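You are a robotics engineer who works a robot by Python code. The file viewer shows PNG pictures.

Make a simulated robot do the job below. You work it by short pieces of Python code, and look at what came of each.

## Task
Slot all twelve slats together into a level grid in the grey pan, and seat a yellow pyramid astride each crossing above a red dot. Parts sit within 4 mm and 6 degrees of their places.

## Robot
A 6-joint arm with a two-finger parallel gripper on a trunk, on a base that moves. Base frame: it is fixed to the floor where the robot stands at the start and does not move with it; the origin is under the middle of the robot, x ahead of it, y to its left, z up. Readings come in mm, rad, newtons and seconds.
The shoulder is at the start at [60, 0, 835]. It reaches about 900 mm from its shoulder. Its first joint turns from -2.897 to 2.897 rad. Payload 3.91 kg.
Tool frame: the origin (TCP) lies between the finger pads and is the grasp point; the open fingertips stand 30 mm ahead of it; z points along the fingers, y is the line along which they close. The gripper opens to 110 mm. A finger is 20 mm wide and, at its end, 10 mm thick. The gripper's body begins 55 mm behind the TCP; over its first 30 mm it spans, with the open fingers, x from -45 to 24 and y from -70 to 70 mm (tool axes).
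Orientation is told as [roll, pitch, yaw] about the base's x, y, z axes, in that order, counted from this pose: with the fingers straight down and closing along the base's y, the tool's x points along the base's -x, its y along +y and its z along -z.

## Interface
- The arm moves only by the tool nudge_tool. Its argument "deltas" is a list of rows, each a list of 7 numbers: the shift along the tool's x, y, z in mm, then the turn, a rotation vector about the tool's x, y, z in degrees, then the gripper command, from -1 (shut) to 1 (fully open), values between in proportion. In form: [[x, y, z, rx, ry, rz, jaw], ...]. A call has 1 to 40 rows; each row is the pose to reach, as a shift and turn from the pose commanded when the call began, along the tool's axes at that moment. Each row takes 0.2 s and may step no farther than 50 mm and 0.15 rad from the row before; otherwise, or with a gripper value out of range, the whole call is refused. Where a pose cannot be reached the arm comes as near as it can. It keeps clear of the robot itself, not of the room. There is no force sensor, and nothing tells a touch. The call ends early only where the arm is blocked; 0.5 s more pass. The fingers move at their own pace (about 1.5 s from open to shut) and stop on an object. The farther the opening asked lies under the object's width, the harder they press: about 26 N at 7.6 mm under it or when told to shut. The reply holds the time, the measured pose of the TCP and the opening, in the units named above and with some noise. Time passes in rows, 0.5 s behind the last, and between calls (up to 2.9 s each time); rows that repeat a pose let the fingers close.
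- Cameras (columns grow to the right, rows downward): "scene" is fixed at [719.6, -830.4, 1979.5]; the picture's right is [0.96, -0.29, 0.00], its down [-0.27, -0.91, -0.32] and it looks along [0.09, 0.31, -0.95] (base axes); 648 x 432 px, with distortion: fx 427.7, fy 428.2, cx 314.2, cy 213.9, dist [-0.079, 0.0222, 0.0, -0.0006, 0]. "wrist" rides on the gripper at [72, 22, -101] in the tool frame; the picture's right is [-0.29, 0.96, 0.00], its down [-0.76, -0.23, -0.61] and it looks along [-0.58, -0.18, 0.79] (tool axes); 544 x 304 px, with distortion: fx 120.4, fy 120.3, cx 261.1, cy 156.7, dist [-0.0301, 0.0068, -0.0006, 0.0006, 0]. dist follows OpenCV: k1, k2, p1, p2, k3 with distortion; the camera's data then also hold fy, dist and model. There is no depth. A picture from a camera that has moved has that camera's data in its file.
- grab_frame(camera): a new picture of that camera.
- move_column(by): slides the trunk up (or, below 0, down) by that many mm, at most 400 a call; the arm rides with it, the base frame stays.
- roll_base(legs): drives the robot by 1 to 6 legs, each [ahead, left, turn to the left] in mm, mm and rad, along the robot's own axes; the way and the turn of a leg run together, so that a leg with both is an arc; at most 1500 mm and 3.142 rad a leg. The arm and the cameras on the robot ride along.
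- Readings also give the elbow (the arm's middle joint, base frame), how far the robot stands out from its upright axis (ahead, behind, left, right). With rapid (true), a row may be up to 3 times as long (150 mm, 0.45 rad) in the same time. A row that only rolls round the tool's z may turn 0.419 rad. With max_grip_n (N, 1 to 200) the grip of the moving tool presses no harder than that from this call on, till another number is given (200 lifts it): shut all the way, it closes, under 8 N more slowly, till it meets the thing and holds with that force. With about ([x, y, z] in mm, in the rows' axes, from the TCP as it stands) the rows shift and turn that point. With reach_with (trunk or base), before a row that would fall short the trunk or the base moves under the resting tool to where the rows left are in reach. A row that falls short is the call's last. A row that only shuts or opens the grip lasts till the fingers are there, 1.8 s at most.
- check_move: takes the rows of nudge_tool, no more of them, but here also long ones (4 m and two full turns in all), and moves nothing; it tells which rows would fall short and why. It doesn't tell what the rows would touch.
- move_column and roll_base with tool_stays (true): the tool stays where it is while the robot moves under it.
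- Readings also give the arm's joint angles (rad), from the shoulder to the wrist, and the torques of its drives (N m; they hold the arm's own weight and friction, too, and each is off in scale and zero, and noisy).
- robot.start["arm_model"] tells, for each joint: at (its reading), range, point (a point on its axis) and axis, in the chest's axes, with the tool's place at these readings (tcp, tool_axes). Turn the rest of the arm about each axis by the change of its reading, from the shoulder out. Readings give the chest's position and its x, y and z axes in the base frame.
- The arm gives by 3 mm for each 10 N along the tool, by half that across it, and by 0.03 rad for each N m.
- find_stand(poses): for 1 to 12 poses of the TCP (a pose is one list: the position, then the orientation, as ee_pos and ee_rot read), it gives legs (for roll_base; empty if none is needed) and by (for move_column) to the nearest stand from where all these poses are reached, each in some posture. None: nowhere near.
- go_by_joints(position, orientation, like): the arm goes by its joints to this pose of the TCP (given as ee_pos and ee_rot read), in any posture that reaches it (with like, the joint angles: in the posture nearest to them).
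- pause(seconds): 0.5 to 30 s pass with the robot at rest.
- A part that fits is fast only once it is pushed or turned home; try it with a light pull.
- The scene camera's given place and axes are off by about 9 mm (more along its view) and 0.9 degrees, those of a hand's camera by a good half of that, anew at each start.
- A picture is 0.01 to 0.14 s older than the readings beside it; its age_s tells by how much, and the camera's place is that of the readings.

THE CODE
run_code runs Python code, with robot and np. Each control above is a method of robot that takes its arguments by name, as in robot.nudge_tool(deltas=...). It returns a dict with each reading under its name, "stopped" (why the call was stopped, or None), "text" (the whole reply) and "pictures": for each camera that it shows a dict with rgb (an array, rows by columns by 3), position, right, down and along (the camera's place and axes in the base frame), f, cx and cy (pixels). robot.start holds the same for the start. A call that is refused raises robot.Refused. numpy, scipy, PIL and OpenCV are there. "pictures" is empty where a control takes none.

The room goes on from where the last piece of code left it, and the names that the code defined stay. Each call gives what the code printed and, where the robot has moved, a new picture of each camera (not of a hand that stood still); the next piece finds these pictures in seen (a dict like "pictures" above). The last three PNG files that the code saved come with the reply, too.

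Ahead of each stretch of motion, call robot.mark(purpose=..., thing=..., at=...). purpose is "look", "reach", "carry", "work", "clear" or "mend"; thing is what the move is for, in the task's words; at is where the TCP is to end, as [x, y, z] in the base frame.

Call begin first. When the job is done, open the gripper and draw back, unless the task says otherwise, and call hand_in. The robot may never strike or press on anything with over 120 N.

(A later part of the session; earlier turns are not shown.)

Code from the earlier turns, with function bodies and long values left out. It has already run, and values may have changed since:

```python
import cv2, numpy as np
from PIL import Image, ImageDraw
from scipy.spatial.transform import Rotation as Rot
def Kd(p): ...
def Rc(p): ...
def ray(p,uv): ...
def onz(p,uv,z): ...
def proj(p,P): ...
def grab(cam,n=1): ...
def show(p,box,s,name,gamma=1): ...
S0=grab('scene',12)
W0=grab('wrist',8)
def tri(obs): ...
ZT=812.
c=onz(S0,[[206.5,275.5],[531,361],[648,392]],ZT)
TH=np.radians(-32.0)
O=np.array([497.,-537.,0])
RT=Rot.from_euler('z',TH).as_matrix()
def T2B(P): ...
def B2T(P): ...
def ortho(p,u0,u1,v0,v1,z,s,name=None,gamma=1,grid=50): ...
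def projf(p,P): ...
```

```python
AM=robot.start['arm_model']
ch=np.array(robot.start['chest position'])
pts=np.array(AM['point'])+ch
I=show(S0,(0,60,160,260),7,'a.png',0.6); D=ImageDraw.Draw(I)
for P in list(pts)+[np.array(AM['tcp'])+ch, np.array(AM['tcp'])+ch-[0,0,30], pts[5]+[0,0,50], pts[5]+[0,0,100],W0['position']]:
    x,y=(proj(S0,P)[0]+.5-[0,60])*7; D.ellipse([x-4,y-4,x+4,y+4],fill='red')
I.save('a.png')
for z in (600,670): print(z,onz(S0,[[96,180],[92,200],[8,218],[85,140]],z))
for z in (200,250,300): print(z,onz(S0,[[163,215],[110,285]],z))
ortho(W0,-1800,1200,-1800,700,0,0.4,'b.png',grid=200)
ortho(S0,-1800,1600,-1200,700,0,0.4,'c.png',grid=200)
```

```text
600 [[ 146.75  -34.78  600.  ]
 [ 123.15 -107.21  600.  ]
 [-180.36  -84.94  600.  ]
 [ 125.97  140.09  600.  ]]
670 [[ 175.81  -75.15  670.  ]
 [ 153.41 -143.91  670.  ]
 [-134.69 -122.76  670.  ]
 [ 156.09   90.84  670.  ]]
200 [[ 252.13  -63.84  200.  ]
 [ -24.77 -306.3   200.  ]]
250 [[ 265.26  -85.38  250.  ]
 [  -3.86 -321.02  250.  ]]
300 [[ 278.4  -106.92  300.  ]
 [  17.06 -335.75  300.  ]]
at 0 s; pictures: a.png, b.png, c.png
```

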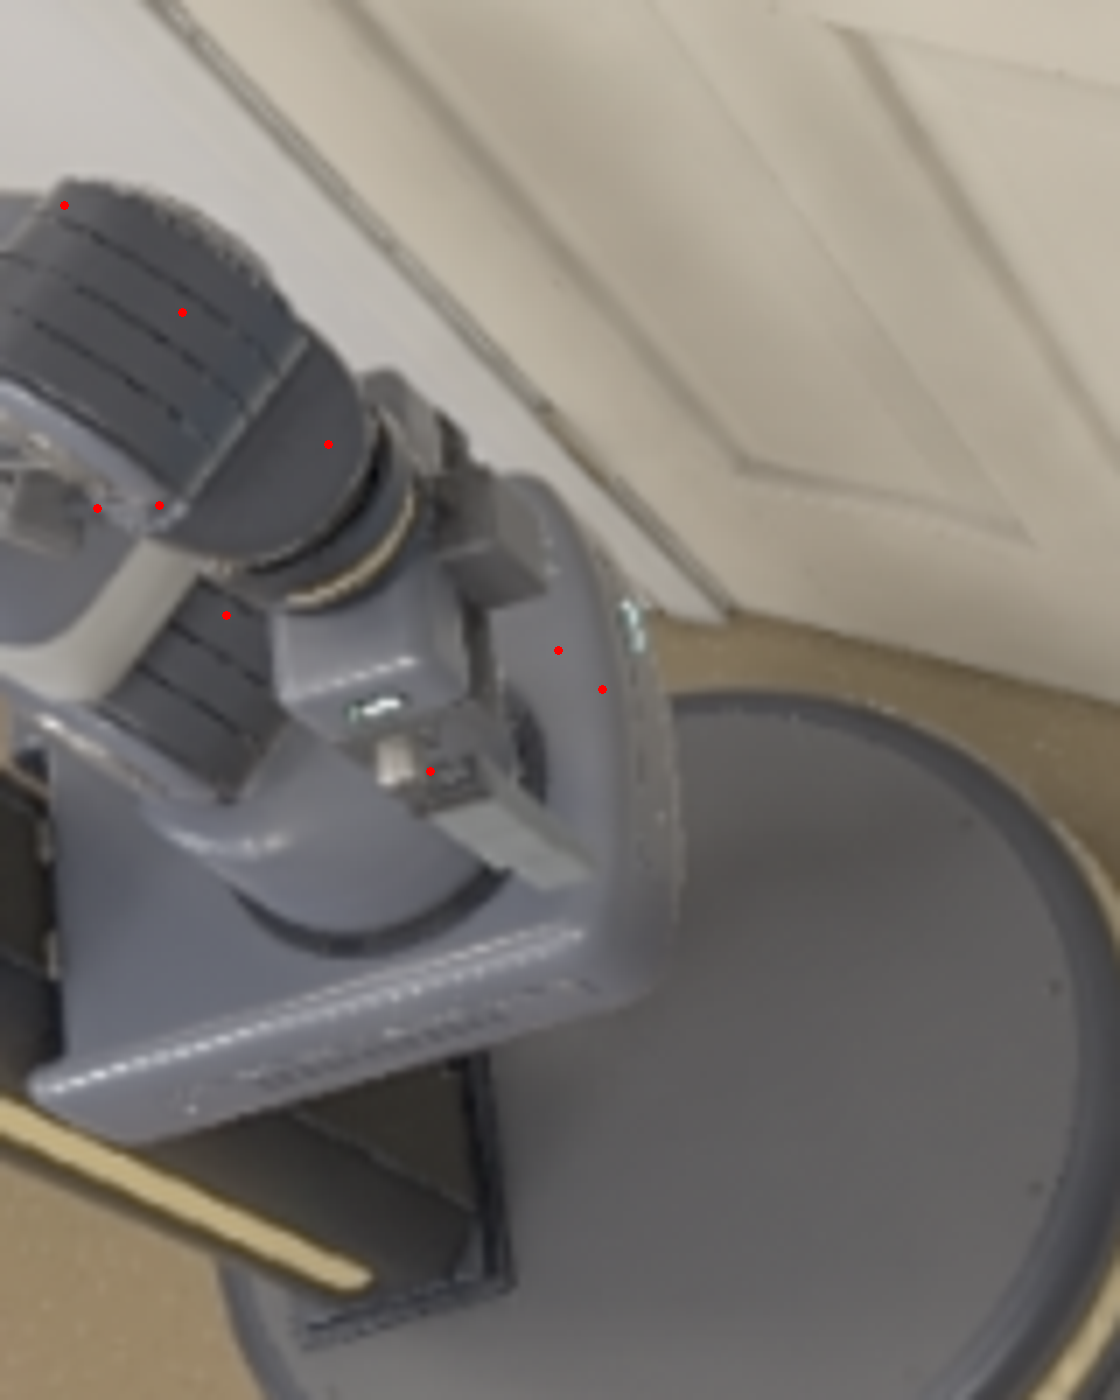

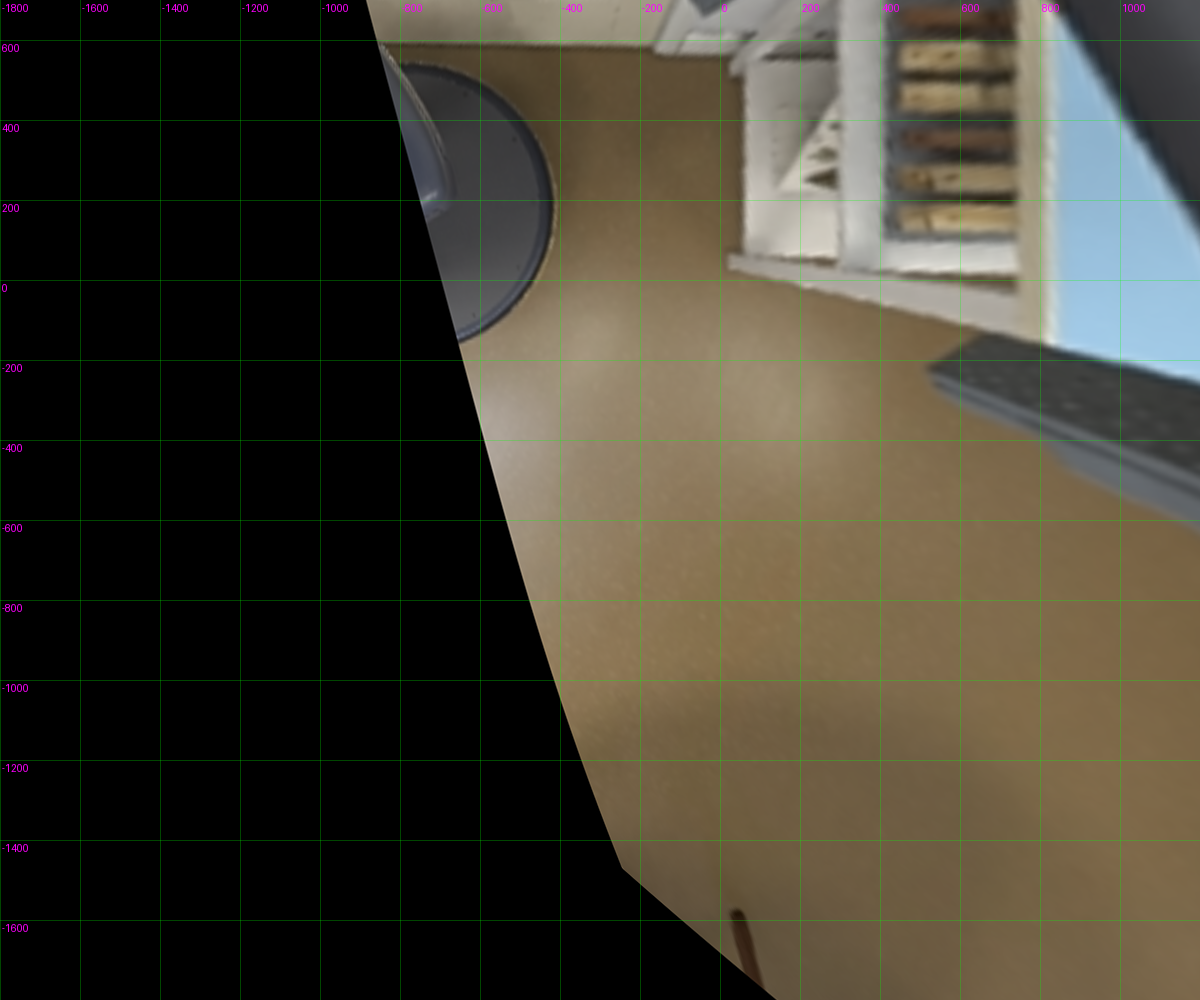

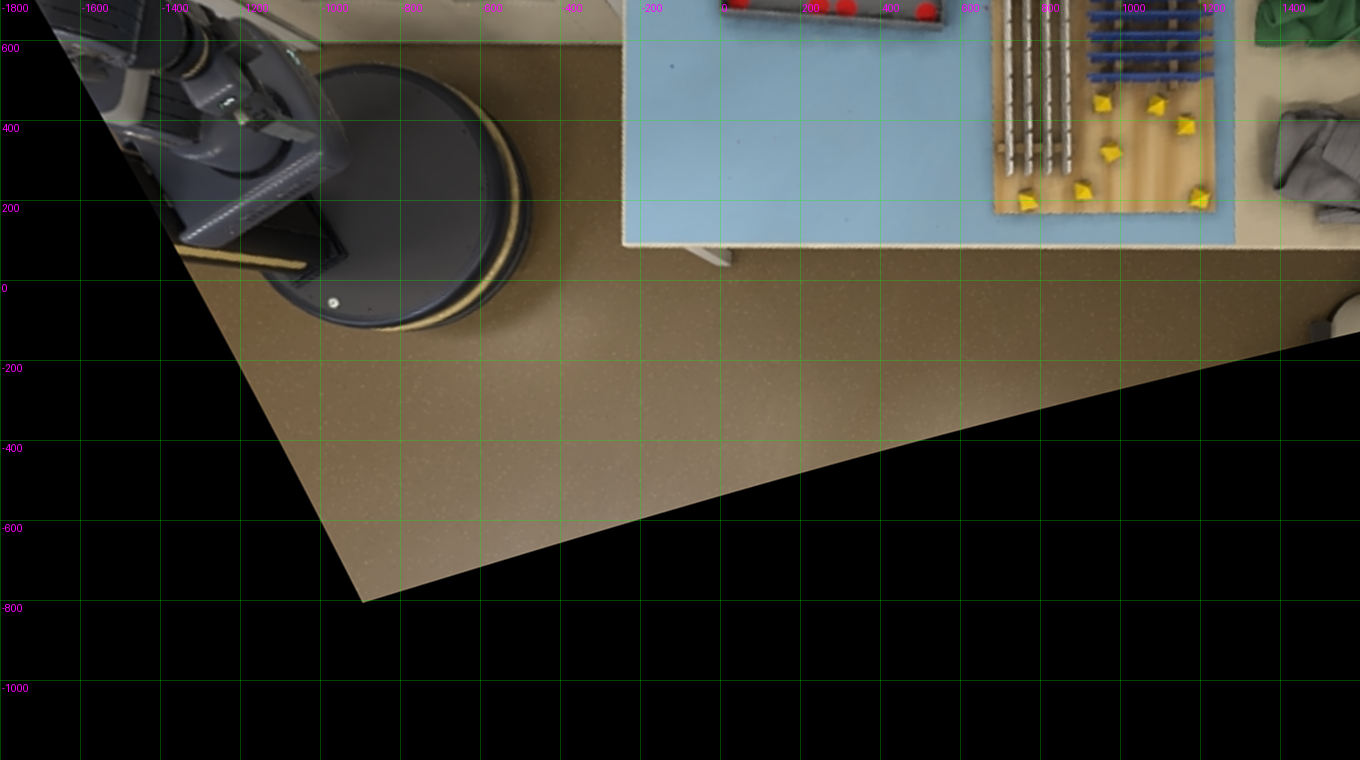

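```python
from scipy.optimize import least_squares
JI=[0,1,3,4,5,6]
AX=np.array(AM['axis']);PT=np.array(AM['point']);Q0=np.array(AM['at']);RNG=np.array(AM['range'])
TCP0=np.array(AM['tcp']);R0=np.array(AM['tool_axes']).T
def fk(q):
    R=np.eye(3);t=np.zeros(3);P={}
    for i in JI:
        P[i]=R@PT[i]+t
        r=Rot.from_rotvec(AX[i]/np.linalg.norm(AX[i])*(q[i]-Q0[i])).as_matrix()
        t=R@(PT[i]-r@PT[i])+t; R=R@r
    return R@TCP0+t,R@R0,P
def ik(p,R,q0):
    def f(x):
        q=np.zeros(7);q[JI]=x;a,b,_=fk(q)
        return np.r_[a-p,200*Rot.from_matrix(R.T@b).as_rotvec()]
    x0=np.clip(np.array(q0)[JI],RNG[JI,0]+1e-4,RNG[JI,1]-1e-4)
    s=least_squares(f,x0,bounds=(RNG[JI,0],RNG[JI,1]));q=np.zeros(7);q[JI]=s.x
    return q,np.linalg.norm(s.fun)
def toolR(az,tilt):
    # az: direction (table frame, deg) of the camera side (tool +x); tilt: wrist leans toward that side
    a=np.radians(az);t=np.radians(tilt);h=np.array([np.cos(a),np.sin(a),0]);up=np.array([0,0,1.])
    z=-up*np.cos(t)-h*np.sin(t); x=h*np.cos(t)-up*np.sin(t)
    return np.array([x,np.cross(z,x),z]).T
SHELF=dict(z=1215,v=250,u=175)
def shelfdist(P):
    P=np.atleast_2d(P)
    d=np.c_[np.maximum(SHELF['u']-P[:,0],0),np.maximum(SHELF['v']-P[:,1],0),np.maximum(np.maximum(SHELF['z']-P[:,2],P[:,2]-SHELF['z']-30),0)]
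    return np.linalg.norm(d,axis=1)
def test(chest,p,R,q0=Q0,hd=90):
    Rc_=Rot.from_euler('z',hd,degrees=True).as_matrix()
    q,e=ik(Rc_.T@(np.array(p,float)-chest),Rc_.T@R,q0); _,_,P=fk(q)
    P={k:Rc_@v+chest for k,v in P.items()}
    pts=np.r_[np.linspace(P[3],P[4],6),np.linspace(P[4],P[5],10)]
    return q,e,shelfdist(pts).min(),P
for zs in (835,880,930):
  for t in (25,):
    chest=np.array([520,-240,zs]);print('zs',zs,'tilt',t)
    for n,p,az in [('wpick',(650,265,870),-90),('wlift',(565,265,910),-90),('wplace',(310,350,915),0),('wplace',(312,465,915),0),('bpick',(775,245,915),-180),('bpick',(775,350,915),-180),('bpick',(775,455,915),-180),('bpl',(172,415,915),-90),('bpl',(450,400,915),-90),('pyr',(178,470,915),-90),('pyr',(595,65,860),-90)]:
        q,e,d,P=test(chest,p,toolR(az,t),[0,.6,0,1,0,1.2,0])
        print('  ',n,p,q[JI],round(e,1),'clear',round(d),'elbow',P[3].round())
```

```text
zs 835 tilt 25
   wpick (650, 265, 870) [ 0.35  0.28  1.62  0.2   0.84 -0.45] 0.0 clear 175 elbow [ 545. -111. 1193.]
   wlift (565, 265, 910) [ 0.13  0.19  1.6   0.07  0.92 -0.15] 0.0 clear 139 elbow [ 525. -141. 1198.]
   wplace (310, 350, 915) [-0.23  0.69  0.89  0.43  1.46 -1.37] 0.0 clear 113 elbow [ 473.   23. 1135.]
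   wplace (312, 465, 915) [-0.19  1.17  0.03  0.44  1.8  -1.25] 6.7 clear 117 elbow [ 461.  137. 1005.]
   bpick (775, 245, 915) [ 0.38  0.44  1.27 -0.42  1.29  1.28] 0.0 clear 114 elbow [ 567.  -61. 1177.]
   bpick (775, 350, 915) [ 0.31  0.73  0.83 -0.42  1.45  1.29] 0.0 clear 114 elbow [ 587.   29. 1127.]
   bpick (775, 455, 915) [ 0.26  1.17  0.03 -0.43  1.77  1.18] 6.9 clear 117 elbow [ 603.  132. 1005.]
   bpl (172, 415, 915) [-0.6   0.96  0.43 -0.24  1.39  0.6 ] 0.0 clear 114 elbow [ 362.   51. 1069.]
   bpl (450, 400, 915) [-0.14  0.56  1.1  -0.07  1.05  0.16] 0.0 clear 108 elbow [ 497.  -15. 1160.]
   pyr (178, 470, 915) [-0.55  1.17  0.03 -0.22  1.53  0.51] 8.2 clear 119 elbow [ 352.   97. 1004.]
   pyr (595, 65, 860) [ 0.44 -0.3   2.17  0.24  0.89 -0.56] 0.0 clear 320 elbow [ 462. -304. 1174.]
zs 880 tilt 25
   wpick (650, 265, 870) [ 0.35  0.34  1.69  0.22  0.71 -0.49] 0.0 clear 175 elbow [ 552.  -92. 1233.]
   wlift (565, 265, 910) [ 0.13  0.24  1.69  0.07  0.78 -0.17] 0.0 clear 139 elbow [ 527. -124. 1241.]
   wplace (310, 350, 915) [-0.23  0.71  0.99  0.44  1.35 -1.42] 0.0 clear 100 elbow [ 471.   30. 1175.]
   wplace (312, 465, 915) [-0.19  1.17  0.17  0.43  1.71 -1.3 ] 0.0 clear 114 elbow [ 460.  137. 1051.]
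   bpick (775, 245, 915) [ 0.38  0.48  1.36 -0.44  1.17  1.34] 0.0 clear 111 elbow [ 572.  -50. 1217.]
   bpick (775, 350, 915) [ 0.31  0.75  0.93 -0.43  1.34  1.34] 0.0 clear 102 elbow [ 588.   35. 1168.]
   bpick (775, 455, 915) [ 0.26  1.17  0.16 -0.42  1.68  1.24] 0.0 clear 114 elbow [ 603.  133. 1050.]
   bpl (172, 415, 915) [-0.6   0.95  0.57 -0.25  1.26  0.63] 0.0 clear 114 elbow [ 362.   50. 1116.]
   bpl (450, 400, 915) [-0.14  0.59  1.2  -0.07  0.93  0.17] 0.0 clear 99 elbow [ 495.   -6. 1200.]
   pyr (178, 470, 915) [-0.55  1.19  0.12 -0.22  1.45  0.53] 0.0 clear 114 elbow [ 351.   99. 1044.]
   pyr (595, 65, 860) [ 0.44 -0.22  2.27  0.28  0.71 -0.62] 0.0 clear 320 elbow [ 474. -278. 1229.]
zs 930 tilt 25
   wpick (650, 265, 870) [ 0.35  0.43  1.76  0.27  0.56 -0.55] 0.0 clear 171 elbow [ 562.  -64. 1274.]
   wlift (565, 265, 910) [ 0.13  0.31  1.77  0.09  0.63 -0.19] 0.0 clear 139 elbow [ 530.  -98. 1286.]
   wplace (310, 350, 915) [-0.23  0.75  1.08  0.45  1.24 -1.48] 0.0 clear 84 elbow [ 469.   41. 1216.]
   wplace (312, 465, 915) [-0.19  1.15  0.36  0.43  1.56 -1.37] 0.0 clear 114 elbow [ 461.  134. 1108.]
   bpick (775, 245, 915) [ 0.38  0.53  1.44 -0.47  1.05  1.4 ] 0.0 clear 106 elbow [ 579.  -32. 1259.]
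   bpick (775, 350, 915) [ 0.31  0.79  1.02 -0.44  1.23  1.39] 0.0 clear 86 elbow [ 592.   45. 1209.]
   bpick (775, 455, 915) [ 0.26  1.15  0.35 -0.42  1.53  1.31] 0.0 clear 114 elbow [ 602.  129. 1107.]
   bpl (172, 415, 915) [-0.6   0.97  0.68 -0.27  1.13  0.67] 0.0 clear 105 elbow [ 360.   54. 1160.]
   bpl (450, 400, 915) [-0.14  0.63  1.28 -0.08  0.8   0.19] 0.0 clear 86 elbow [ 493.   10. 1241.]
   pyr (178, 470, 915) [-0.55  1.16  0.33 -0.23  1.28  0.57] 0.0 clear 114 elbow [ 353.   95. 1103.]
   pyr (595, 65, 860) [ 0.44 -0.07  2.37  0.4   0.48 -0.77] 0.0 clear 320 elbow [ 496. -231. 1291.]
at 0 s; pictures: none, as the robot has not moved
```

```python
def leg(p0,h0,p1,h1):
    th=np.radians(h1-h0); d=np.array(p1,float)-p0
    a=-np.radians(h0)-th/2; d=np.array([[np.cos(a),-np.sin(a)],[np.sin(a),np.cos(a)]])@d
    if abs(th)>1e-6: d*=(th/2)/np.sin(th/2)
    return [float(d[0]),float(d[1]),float(th)]
def base(r):
    x,y,h=r['robot x, y, heading']; return B2T([x,y,0])[:2],np.degrees(h-TH)
p0,h0=base(robot.start)
L=[leg(p0,h0,(-220,-310),62),leg((-220,-310),62,(510,-345),90)]
print(L)
robot.mark(purpose='reach',thing='white slats',at=T2B([746,-25,1090]).tolist())
r=robot.roll_base(legs=L); print(r['text']); print(base(r))
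```

```text
[[-37.34056825410692, -703.3147000341245, 0.5245987755982989], [144.0719964492784, -723.9657352295063, 0.4886921905584123]]
t: 7.5
ee_pos: [1126.6, -924.6, 1091.0]
ee_rot: [-0.001, -0.001, 1.043]
width: 110.1
joint angles: [0.737, 0.159, 0.0, 1.03, 0.0, 1.953, -0.737]
joint torques: [0.24, -9.69, -0.08, -6.81, 0.04, 0.01, -0.05]
elbow: [821.1, -1022.7, 1200.0]
trunk travel left (down, up): [-275.0, 315.0]
robot x, y, heading: [760.1, -1081.1, 1.046]
stands out: [375.0, 296.0, 296.0, 306.0]
chest position: [761.2, -1081.9, 835.4]
chest axes: [[0.5029, 0.8644, -0.0001], [-0.8644, 0.5029, -0.0002], [-0.0001, 0.0002, 1.0]]
(array([ 511.45, -322.  ]), np.float64(91.93138537068413))
at 8 s; pictures: scene, wrist
```

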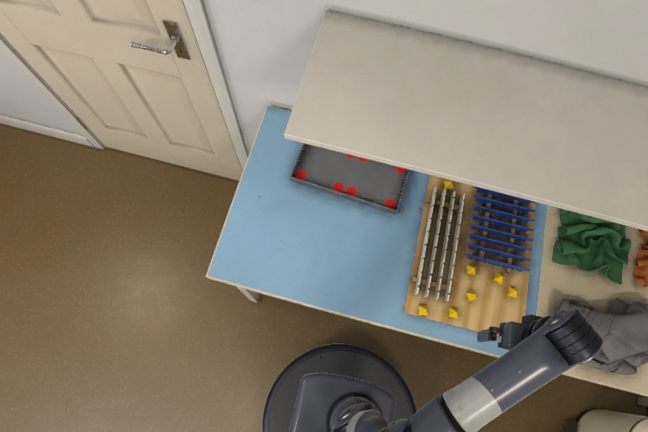

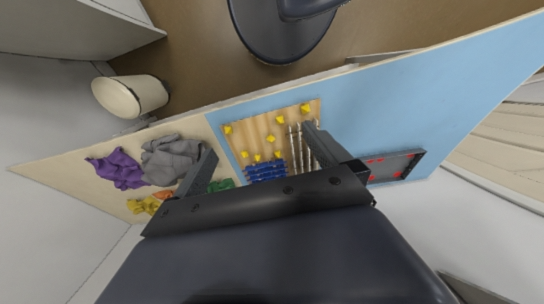

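```python
W1=grab('wrist',10);S1=grab('scene',6)
show(W1,(200,30,460,200),6,'a.png',0.8)
show(W1,(380,200,544,304),6,'b.png',0.8)
ortho(W1,-50,1000,-100,620,ZT,1.5,'c.png')
print(B2T(W1['position']))
```

```text
[ 719.58  -66.13 1192.2 ]
at 8 s; pictures: a.png, b.png, c.png
```

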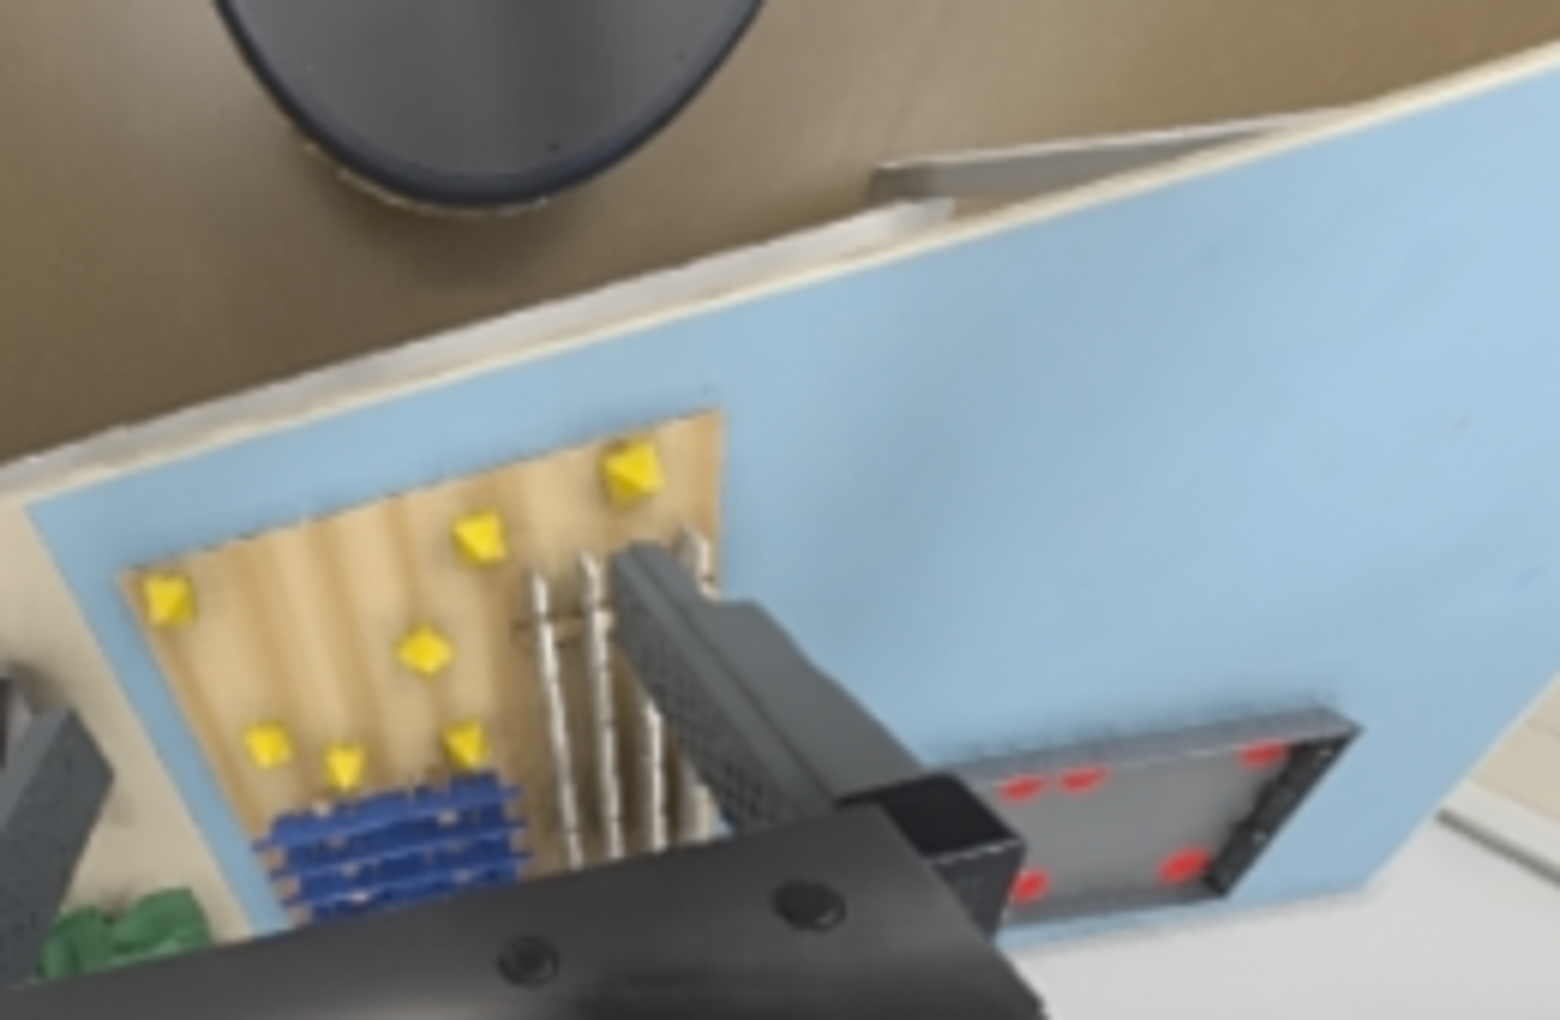

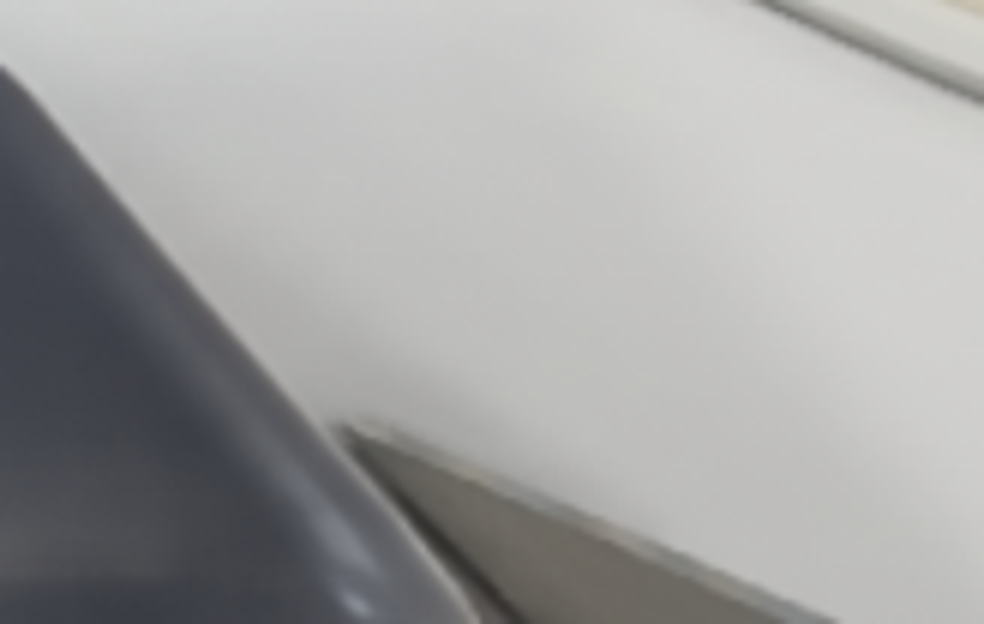

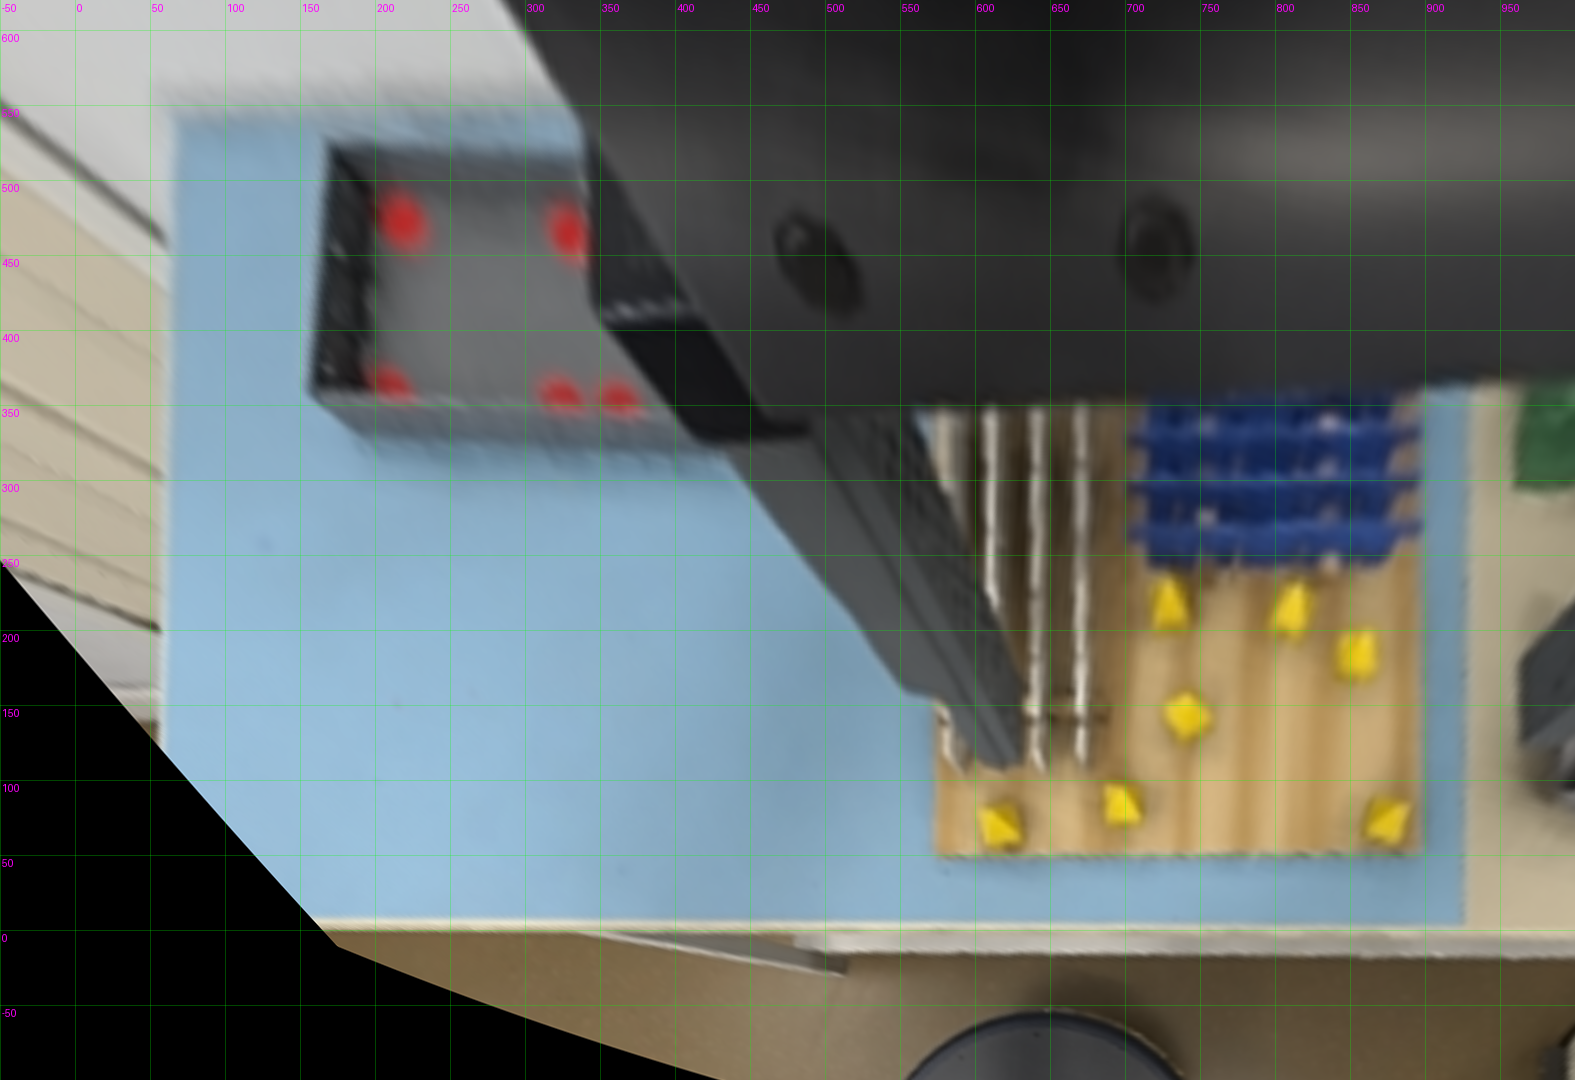

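```python
ZT=794.
def rayT(p,uv): return ray(p,uv)@RT, B2T(p['position'])
for uv in [(380+352/6-.5,200+437/6-.5),(380+790/6-.5,200+622/6-.5),(380+345/6-.5,200+425/6-.5),(380+520/6-.5,200+622/6-.5)]:
    d,o=rayT(W1,uv);d=d[0]
    print([ (o+d*(v-o[1])/d[1]).round() for v in (570,)], (o+d*(200-o[0])/d[0]).round())
for z in (0,80,120,160,200,300):
    print(z,B2T(onz(W1,[(200+900/6-.5,30+203/6-.5),(200+130/6-.5,30+430/6-.5),(200+875/6-.5,30+165/6-.5),(200+870/6-.5,30+205/6-.5)],z)).round().tolist())
print(B2T(onz(W1,[(200+1362/6-.5,30+888/6-.5),(200+30/6-.5,30+505/6-.5)],ZT)))
for z in [1230,1250,1270]:
    print(z,B2T(onz(S0,[[284.5,134],[327,10],[648,222],[648,86],[285,138]],z)).round(0).tolist())
```

```text
[array([ 318.,  570., 1121.])] [ 200.  758. 1100.]
[array([ 234.,  570., 1167.])] [ 200.  615. 1165.]
[array([ 317.,  570., 1117.])] [ 200.  754. 1095.]
[array([ 320.,  570., 1175.])] [ 200.  760. 1170.]
0 [[36.0, 94.0, 0.0], [1146.0, 91.0, 0.0], [74.0, 43.0, 0.0], [74.0, 86.0, 0.0]]
80 [[82.0, 83.0, 80.0], [1117.0, 81.0, 80.0], [117.0, 36.0, 80.0], [118.0, 76.0, 80.0]]
120 [[105.0, 78.0, 120.0], [1103.0, 75.0, 120.0], [139.0, 32.0, 120.0], [139.0, 71.0, 120.0]]
160 [[128.0, 72.0, 160.0], [1089.0, 70.0, 160.0], [160.0, 29.0, 160.0], [161.0, 66.0, 160.0]]
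200 [[151.0, 67.0, 200.0], [1074.0, 65.0, 200.0], [182.0, 25.0, 200.0], [183.0, 60.0, 200.0]]
300 [[208.0, 53.0, 300.0], [1038.0, 52.0, 300.0], [236.0, 16.0, 300.0], [237.0, 48.0, 300.0]]
[[ 37.37 567.9  794.  ]
 [932.45   6.95 794.  ]]
1230 [[178.0, 260.0, 1230.0], [179.0, 590.0, 1230.0], [902.0, 266.0, 1230.0], [903.0, 588.0, 1230.0], [181.0, 252.0, 1230.0]]
1250 [[182.0, 250.0, 1250.0], [184.0, 570.0, 1250.0], [887.0, 256.0, 1250.0], [888.0, 568.0, 1250.0], [185.0, 242.0, 1250.0]]
1270 [[186.0, 239.0, 1270.0], [188.0, 551.0, 1270.0], [872.0, 245.0, 1270.0], [873.0, 549.0, 1270.0], [190.0, 231.0, 1270.0]]
at 8 s; pictures: none, as the robot has not moved
```

```python
p0,h0=base(r)
robot.mark(purpose='reach',thing='white slats',at=T2B([776,80,1090]).tolist())
r=robot.roll_base(legs=[leg(p0,h0,(540,-240),90)]); print(r['text']); print(base(r))
r=robot.move_column(by=50,tool_stays=True); print(r['text'])
```

```text
t: 8.7
ee_pos: [1197.0, -886.4, 1092.5]
ee_rot: [0.0, -0.001, 1.01]
width: 110.1
joint angles: [0.737, 0.159, 0.0, 1.03, 0.0, 1.953, -0.737]
joint torques: [-0.11, -8.5, -0.1, -7.12, 0.08, 0.0, -0.02]
elbow: [886.5, -971.9, 1197.5]
trunk travel left (down, up): [-275.0, 315.0]
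robot x, y, heading: [831.6, -1030.1, 1.014]
stands out: [374.0, 296.0, 296.0, 305.0]
chest position: [827.4, -1030.5, 834.5]
chest axes: [[0.532, 0.8468, 0.0003], [-0.8468, 0.532, -0.0002], [-0.0004, -0.0001, 1.0]]
(array([ 545.06, -240.86]), np.float64(90.09792042626549))
t: 10.1
ee_pos: [1198.5, -884.6, 1091.5]
ee_rot: [0.0, -0.001, 1.01]
width: 110.1
joint angles: [0.738, 0.127, 0.0, 1.216, 0.0, 1.798, -0.738]
joint torques: [0.28, -9.2, -0.07, -7.61, 0.11, 0.19, -0.05]
elbow: [876.6, -974.8, 1248.8]
trunk travel left (down, up): [-325.0, 265.0]
robot x, y, heading: [831.7, -1030.0, 1.014]
stands out: [374.0, 296.0, 296.0, 306.0]
chest position: [828.5, -1031.3, 884.0]
chest axes: [[0.5319, 0.8468, -0.0001], [-0.8468, 0.5319, -0.0001], [0.0, 0.0002, 1.0]]
at 10 s; pictures: scene, wrist
```

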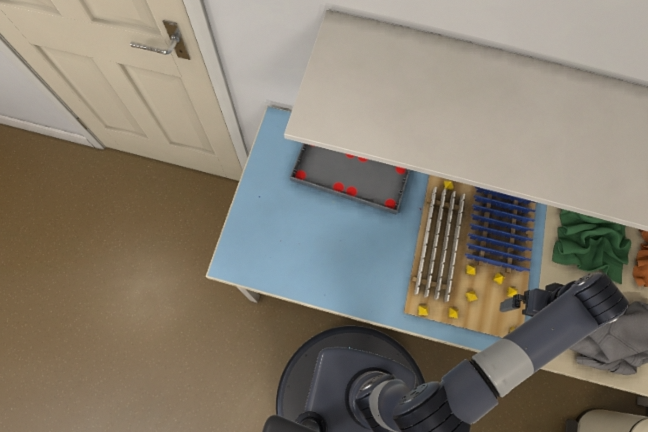

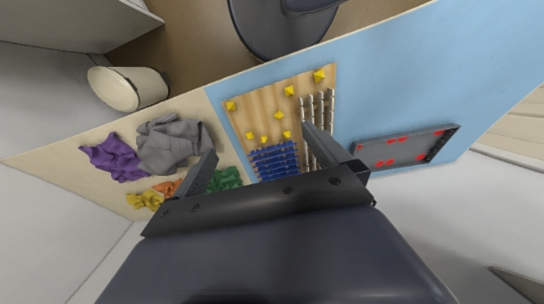

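```python
rs=[robot.grab_frame(camera='wrist') for i in range(12)]
print(rs[0]['text'])
print(np.array([list(x['pictures']['wrist']['position'])+list(x['pictures']['wrist']['along']*1000)+list(x['pictures']['wrist']['right']*1000) for x in rs]))
print([ (x.get('ee_pos'),x.get('ee_rot')) for x in rs])
a=np.array([x['pictures']['wrist']['rgb'] for x in rs]).astype(float); print('noise',a.std(0).mean())
W2=grab('wrist',12)
ortho(W2,100,1000,-20,620,ZT,1.6,'c.png')
show(W2,(400,230,544,304),6,'b.png',0.8)
```

```text
taken
[[1142.3 -933.6 1192.3  458.9  397.8 -794.5 -655.7  755.    -0.6]
 [1142.3 -933.6 1192.3  458.9  397.8 -794.5 -655.7  755.    -0.6]
 [1142.3 -933.6 1192.3  458.9  397.8 -794.5 -655.7  755.    -0.6]
 [1142.3 -933.6 1192.3  458.9  397.8 -794.5 -655.7  755.    -0.6]
 [1142.3 -933.6 1192.3  458.9  397.8 -794.5 -655.7  755.    -0.6]
 [1142.3 -933.6 1192.3  458.9  397.8 -794.5 -655.7  755.    -0.6]
 [1142.3 -933.6 1192.3  458.9  397.8 -794.5 -655.7  755.    -0.6]
 [1142.3 -933.6 1192.3  458.9  397.8 -794.5 -655.7  755.    -0.6]
 [1142.3 -933.6 1192.3  458.9  397.8 -794.5 -655.7  755.    -0.6]
 [1142.3 -933.6 1192.3  458.9  397.8 -794.5 -655.7  755.    -0.6]
 [1142.3 -933.6 1192.3  458.9  397.8 -794.5 -655.7  755.    -0.6]
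 [1142.3 -933.6 1192.3  458.9  397.8 -794.5 -655.7  755.    -0.6]]
[(None, None), (None, None), (None, None), (None, None), (None, None), (None, None), (None, None), (None, None), (None, None), (None, None), (None, None), (None, None)]
noise 5.062031948739476
at 10 s; pictures: c.png, b.png
```

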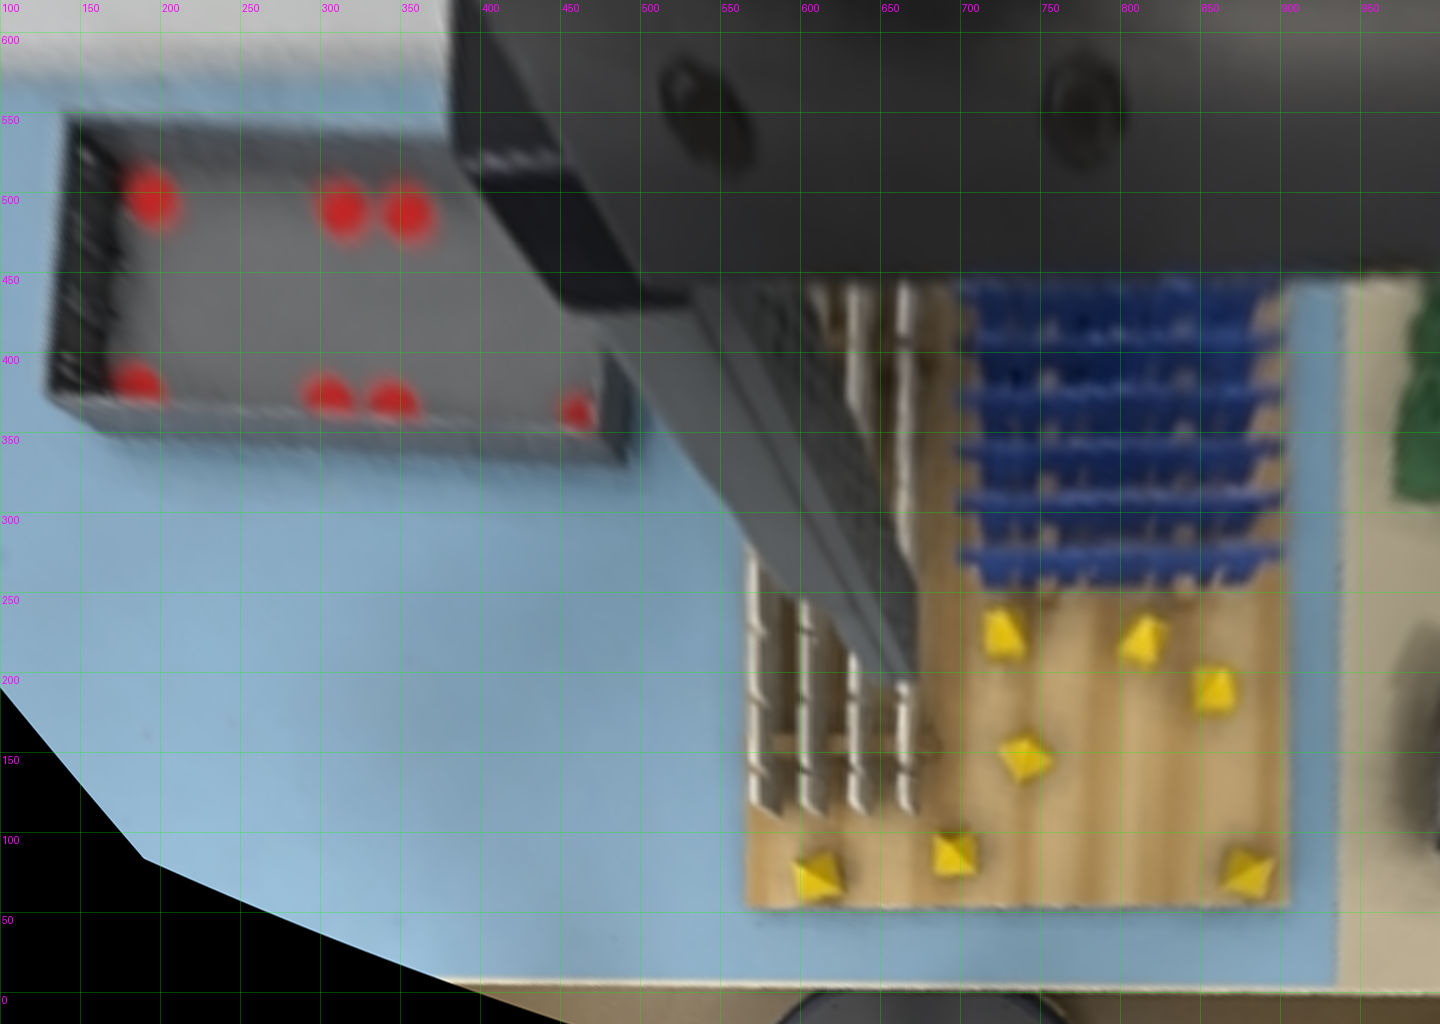

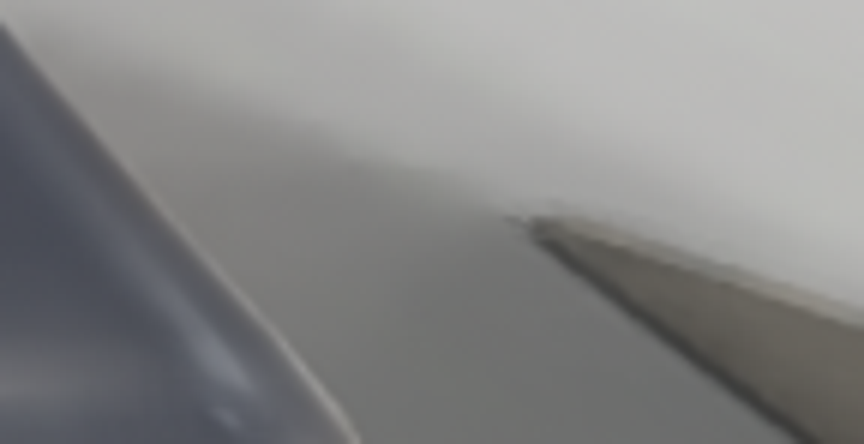

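```python
for uv in [(400+530/6-.5,230+228/6-.5),(400+860/6-.5,230+328/6-.5),(400+800/6-.5,230+442/6-.5)]:
    d,o=rayT(W2,uv);d=d[0]
    print((o+d*(575-o[1])/d[1]).round(), (o+d*(318-o[0])/d[0]).round())
X,e=tri([(W1,(380+352/6-.5,200+437/6-.5)),(W2,(400+530/6-.5,230+228/6-.5))]);print(B2T(X),e)
# nominal camera mount from the start data
Rt0=np.array([[-1,0,0],[0,1,0],[0,0,-1.]])
print(Rt0.T@Rc(W0), Rt0.T@(W0['position']-np.array([319.8,-235.8,1091.7])))
def eeR(rot): return Rot.from_euler('xyz',rot).as_matrix()@Rt0
for p,rr in ((W0,robot.start),(W2,r)):
    R=eeR(rr['ee_rot']); print((R.T@Rc(p)).round(4).tolist(),R.T@(p['position']-rr['ee_pos']))
```

```text
[ 321.  575. 1119.] [ 318.  579. 1119.]
[ 271.  575. 1139.] [ 318.  520. 1144.]
[ 322.  575. 1166.] [ 318.  581. 1166.]
[ 288.92  616.67 1114.81] [0.8, 0.8]
[[-0.29 -0.76 -0.58]
 [ 0.96 -0.23 -0.18]
 [-0.   -0.61  0.79]] [  71.5   22.6 -100.8]
[[-0.2903, -0.7602, -0.5813], [0.9569, -0.2311, -0.1757], [-0.0009, -0.6073, 0.7946]] [  72.     22.8  -101.89]
[[-0.2906, -0.761, -0.5801], [0.9568, -0.2305, -0.177], [0.0009, -0.6065, 0.7951]] [  71.28   21.53 -100.87]
at 10 s; pictures: none, as the robot has not moved
```

```python
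from scipy.spatial.transform import Slerp
def obsdist(P):
    P=np.atleast_2d(P); d1=shelfdist(P)
    # bracket: u 300..322, below-shelf triangle
    zl=1119+(575-P[:,1])*0.44
    du=np.maximum(np.maximum(300-P[:,0],P[:,0]-322),0); dz=np.maximum(zl-P[:,2],0)*0.915
    d2=np.where(P[:,1]>250,np.hypot(du,dz),999)
    return np.minimum(d1,d2)
SHELF.update(z=1212,v=250,u=200)
ST={'r':r}
def chestT(): return B2T(ST['r']['chest position'])
MC=np.array([[-0.2903,0.9569,0],[-0.7605,-0.2307,-0.607],[-0.5808,-0.1762,0.7947]]).T
U_,_,V_=np.linalg.svd(MC);MC=U_@V_; PC=np.array([71.7,22.,-101.2])
def camT(p): 
    U_,_,V_=np.linalg.svd(RT.T@Rc(p)); return B2T(p['position']),U_@V_
def toolT(p):
    o,R=camT(p); Rt=R@MC.T; return o-Rt@PC,Rt
def eeT(r): return B2T(r['ee_pos']),RT.T@eeR(r['ee_rot'])
CMD=list(toolT(W2)); JAW=[1.0]
def jaw(w): return float(np.clip(w/55.-1,-1,1))
def mkpath(wps,vmax=36,wmax=0.11,blend=25):
    # wps: list of (p,R,width or None, speed or None); corners are rounded
    P=[CMD[0]]+[np.array(w[0],float) for w in wps]; Rs=[CMD[1]]+[w[1] for w in wps]
    J=[JAW[0]]
    for w in wps: J.append(J[-1] if w[2] is None else jaw(w[2]))
    V=[(w[3] if len(w)>3 and w[3] else vmax) for w in wps]
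    n=len(wps); sl=Slerp(np.arange(n+1),Rot.from_matrix(np.array(Rs)))
    Ls=[max(np.linalg.norm(P[i+1]-P[i]),1e-6) for i in range(n)]
    def lin(s):
        i=min(int(s),n-1); return P[i]+(P[i+1]-P[i])*(s-i)
    ss=np.linspace(0,n,n*200+1); pos=np.array([lin(s) for s in ss])
    for i in range(1,n):
        b=wps[i-1][4] if len(wps[i-1])>4 else blend
        a=min(b/Ls[i-1],0.5); c=min(b/Ls[i],0.5)
        if b<=0: continue
        A=lin(i-a);C=lin(i+c); m=(ss>i-a)&(ss<i+c)
        t=np.where(ss[m]<i,0.5*(ss[m]-(i-a))/a,0.5+0.5*(ss[m]-i)/c)[:,None]
        pos[m]=(1-t)**2*A+2*t*(1-t)*P[i]+t**2*C
    rot=sl(ss); dp=np.linalg.norm(np.diff(pos,axis=0),axis=1); dr=(rot[:-1].inv()*rot[1:]).magnitude()
    seg=np.minimum(ss[:-1].astype(int),n-1); vv=np.array(V,float)[seg]
    de=np.maximum(np.maximum(dp,dr*vmax/wmax),1e-6)   # equivalent length
    v=np.minimum(vv*de/np.maximum(dp,1e-9),vmax); acc=14.
    v[0]=min(v[0],4);v[-1]=min(v[-1],2)
    for i in range(1,len(v)): v[i]=min(v[i],np.sqrt(v[i-1]**2+2*acc*de[i]))
    for i in range(len(v)-2,-1,-1): v[i]=min(v[i],np.sqrt(v[i+1]**2+2*acc*de[i]))
    T=np.r_[0,np.cumsum(de/v)]; N=max(int(np.ceil(T[-1])),1)
    out=[]
    for k in range(1,N+1):
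        s=float(np.clip(np.interp(T[-1]*k/N,T,ss),0,n)); p=np.array([np.interp(s,ss,pos[:,j]) for j in range(3)])
        out.append((p,sl(s).as_matrix(),J[min(int(np.ceil(s-1e-9)),n)]))
    return out
def torows(path):
    p0,R0_=CMD
    return [[*map(float,R0_.T@(p-p0)),*map(float,np.degrees(Rot.from_matrix(R0_.T@R).as_rotvec())),float(j)] for p,R,j in path]
def vet(path):
    q=np.array(ST['r']['joint angles']); cl=[];er=[];qs=[]
    hd=base(ST['r'])[1]; ch=chestT()
    for p,R,j in path:
        q,e,d,P=test(ch,p,R,q,hd); pts=np.r_[np.linspace(P[3],P[4],6),np.linspace(P[4],P[5],10)]
        cl.append(obsdist(pts).min());er.append(e);qs.append(q)
    return min(cl),max(er),np.array(qs)
LOG=[]
def run(path,dry=False,minclear=65,**kw):
    cl,er,qs=vet(path); rows=torows(path)
    print(f'rows {len(rows)} clear {cl:.0f} ikerr {er:.1f} min elbow {qs[:,3].min():.2f} qend',qs[-1][JI])
    if dry: print(robot.check_move(deltas=rows[:40])['text']); return
    assert cl>minclear and er<3 and len(rows)<=40
    r=robot.nudge_tool(deltas=rows,**kw); ST['r']=r
    CMD[0],CMD[1]=path[-1][0].copy(),path[-1][1].copy(); JAW[0]=path[-1][2]
    p,R=eeT(r); LOG.append(r)
    print('t',r['t'],'stopped',r['stopped'],'w',r['width'],'ee',p,'dev',p-CMD[0],np.degrees(Rot.from_matrix(R@CMD[1].T).as_rotvec()),'chest z',r['chest position'][2])
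    if r['stopped']: print(r['text'])
    return r
def go(wps,dry=False,**kw): return run(mkpath(wps),dry,**kw)
def mark(purpose,thing,p): robot.mark(purpose=purpose,thing=thing,at=[float(x) for x in T2B(p)])
for zs in (884,930,970):
  for t in (20,25,30):
    chest=np.array([543,-241,zs]);o=[]
    for n,p,az in [('wplace',(335,365,900),-4),('wplace',(340,487,900),-4),('bpick',(800,350,900),-180),('bpick',(800,470,900),-180),('bpl',(190,435,900),-94),('bpl',(470,415,900),-94),('pyr',(195,497,900),-94)]:
        q,e,d,P=test(chest,p,toolR(az,t),[0,.6,0,1,0,1.2,0]); pts=np.r_[np.linspace(P[3],P[4],6),np.linspace(P[4],P[5],10)]
        o.append((round(q[3],2),round(e),round(obsdist(pts).min())))
    print(zs,t,[tuple(map(float,x)) for x in o])
go([((640,170,985),toolR(-90,20),40)],dry=True)
```

```text
884 20 [(0.94, 0.0, 103.0), (0.03, 6.0, 112.0), (0.92, 0.0, 105.0), (0.03, 7.0, 121.0), (0.27, 0.0, 120.0), (1.07, 0.0, 100.0), (0.03, 24.0, 130.0)]
884 25 [(0.98, 0.0, 106.0), (0.03, 2.0, 126.0), (0.96, 0.0, 108.0), (0.03, 3.0, 127.0), (0.43, 0.0, 127.0), (1.16, 0.0, 104.0), (0.03, 14.0, 133.0)]
884 30 [(1.02, 0.0, 111.0), (0.1, 0.0, 134.0), (1.0, 0.0, 113.0), (0.09, 0.0, 134.0), (0.56, 0.0, 135.0), (1.23, 0.0, 112.0), (0.03, 3.0, 136.0)]
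930 20 [(1.02, 0.0, 88.0), (0.11, 0.0, 107.0), (1.0, 0.0, 90.0), (0.09, 0.0, 119.0), (0.41, 0.0, 120.0), (1.14, 0.0, 85.0), (0.03, 16.0, 126.0)]
930 25 [(1.05, 0.0, 91.0), (0.21, 0.0, 125.0), (1.03, 0.0, 94.0), (0.2, 0.0, 126.0), (0.54, 0.0, 121.0), (1.22, 0.0, 92.0), (0.03, 6.0, 129.0)]
930 30 [(1.08, 0.0, 95.0), (0.28, 0.0, 134.0), (1.07, 0.0, 98.0), (0.28, 0.0, 134.0), (0.65, 0.0, 123.0), (1.3, 0.0, 100.0), (0.17, 0.0, 135.0)]
970 20 [(1.07, 0.0, 74.0), (0.24, 0.0, 107.0), (1.05, 0.0, 78.0), (0.23, 0.0, 119.0), (0.49, 0.0, 109.0), (1.19, 0.0, 73.0), (0.03, 10.0, 123.0)]
970 25 [(1.1, 0.0, 77.0), (0.31, 0.0, 122.0), (1.08, 0.0, 81.0), (0.3, 0.0, 125.0), (0.61, 0.0, 109.0), (1.27, 0.0, 79.0), (0.03, 0.0, 127.0)]
970 30 [(1.13, 0.0, 81.0), (0.37, 0.0, 120.0), (1.11, 0.0, 84.0), (0.36, 0.0, 122.0), (0.7, 0.0, 111.0), (1.34, 0.0, 88.0), (0.28, 0.0, 135.0)]
rows 9 clear 154 ikerr 0.0 min elbow 1.23 qend [ 0.33 -0.    1.69  0.12  1.12 -0.37]
every row is in reach
at 10 s; pictures: scene, wrist
```

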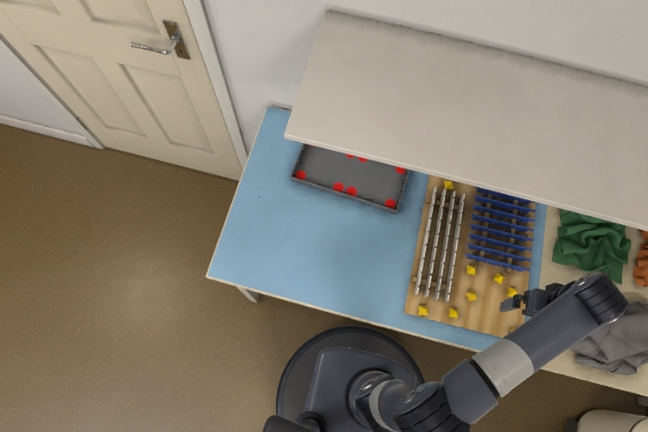

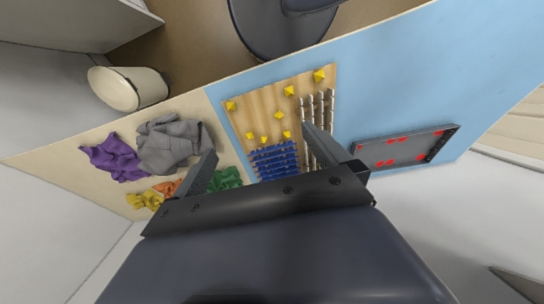

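```python
mark('reach','white slat',(587,267,850))
r=go([((630,200,955),toolR(-90,20),20)])
W3=grab('wrist',12)
print(toolT(W3)[0], toolT(r['pictures']['wrist'])[0] if r['pictures'] else None)
show(W3,(0,0,544,304),3,'a.png')
```

```text
rows 10 clear 135 ikerr 0.0 min elbow 1.23 qend [ 0.27  0.09  1.7   0.11  1.02 -0.31]
t 12.8 stopped None w 19.6 ee [630.96 199.11 955.5 ] dev [ 0.96 -0.89  0.5 ] [-0.18 -0.16  0.1 ] chest z 884.0
[630.02 198.91 955.62] None
at 13 s; pictures: scene, wrist, a.png
```

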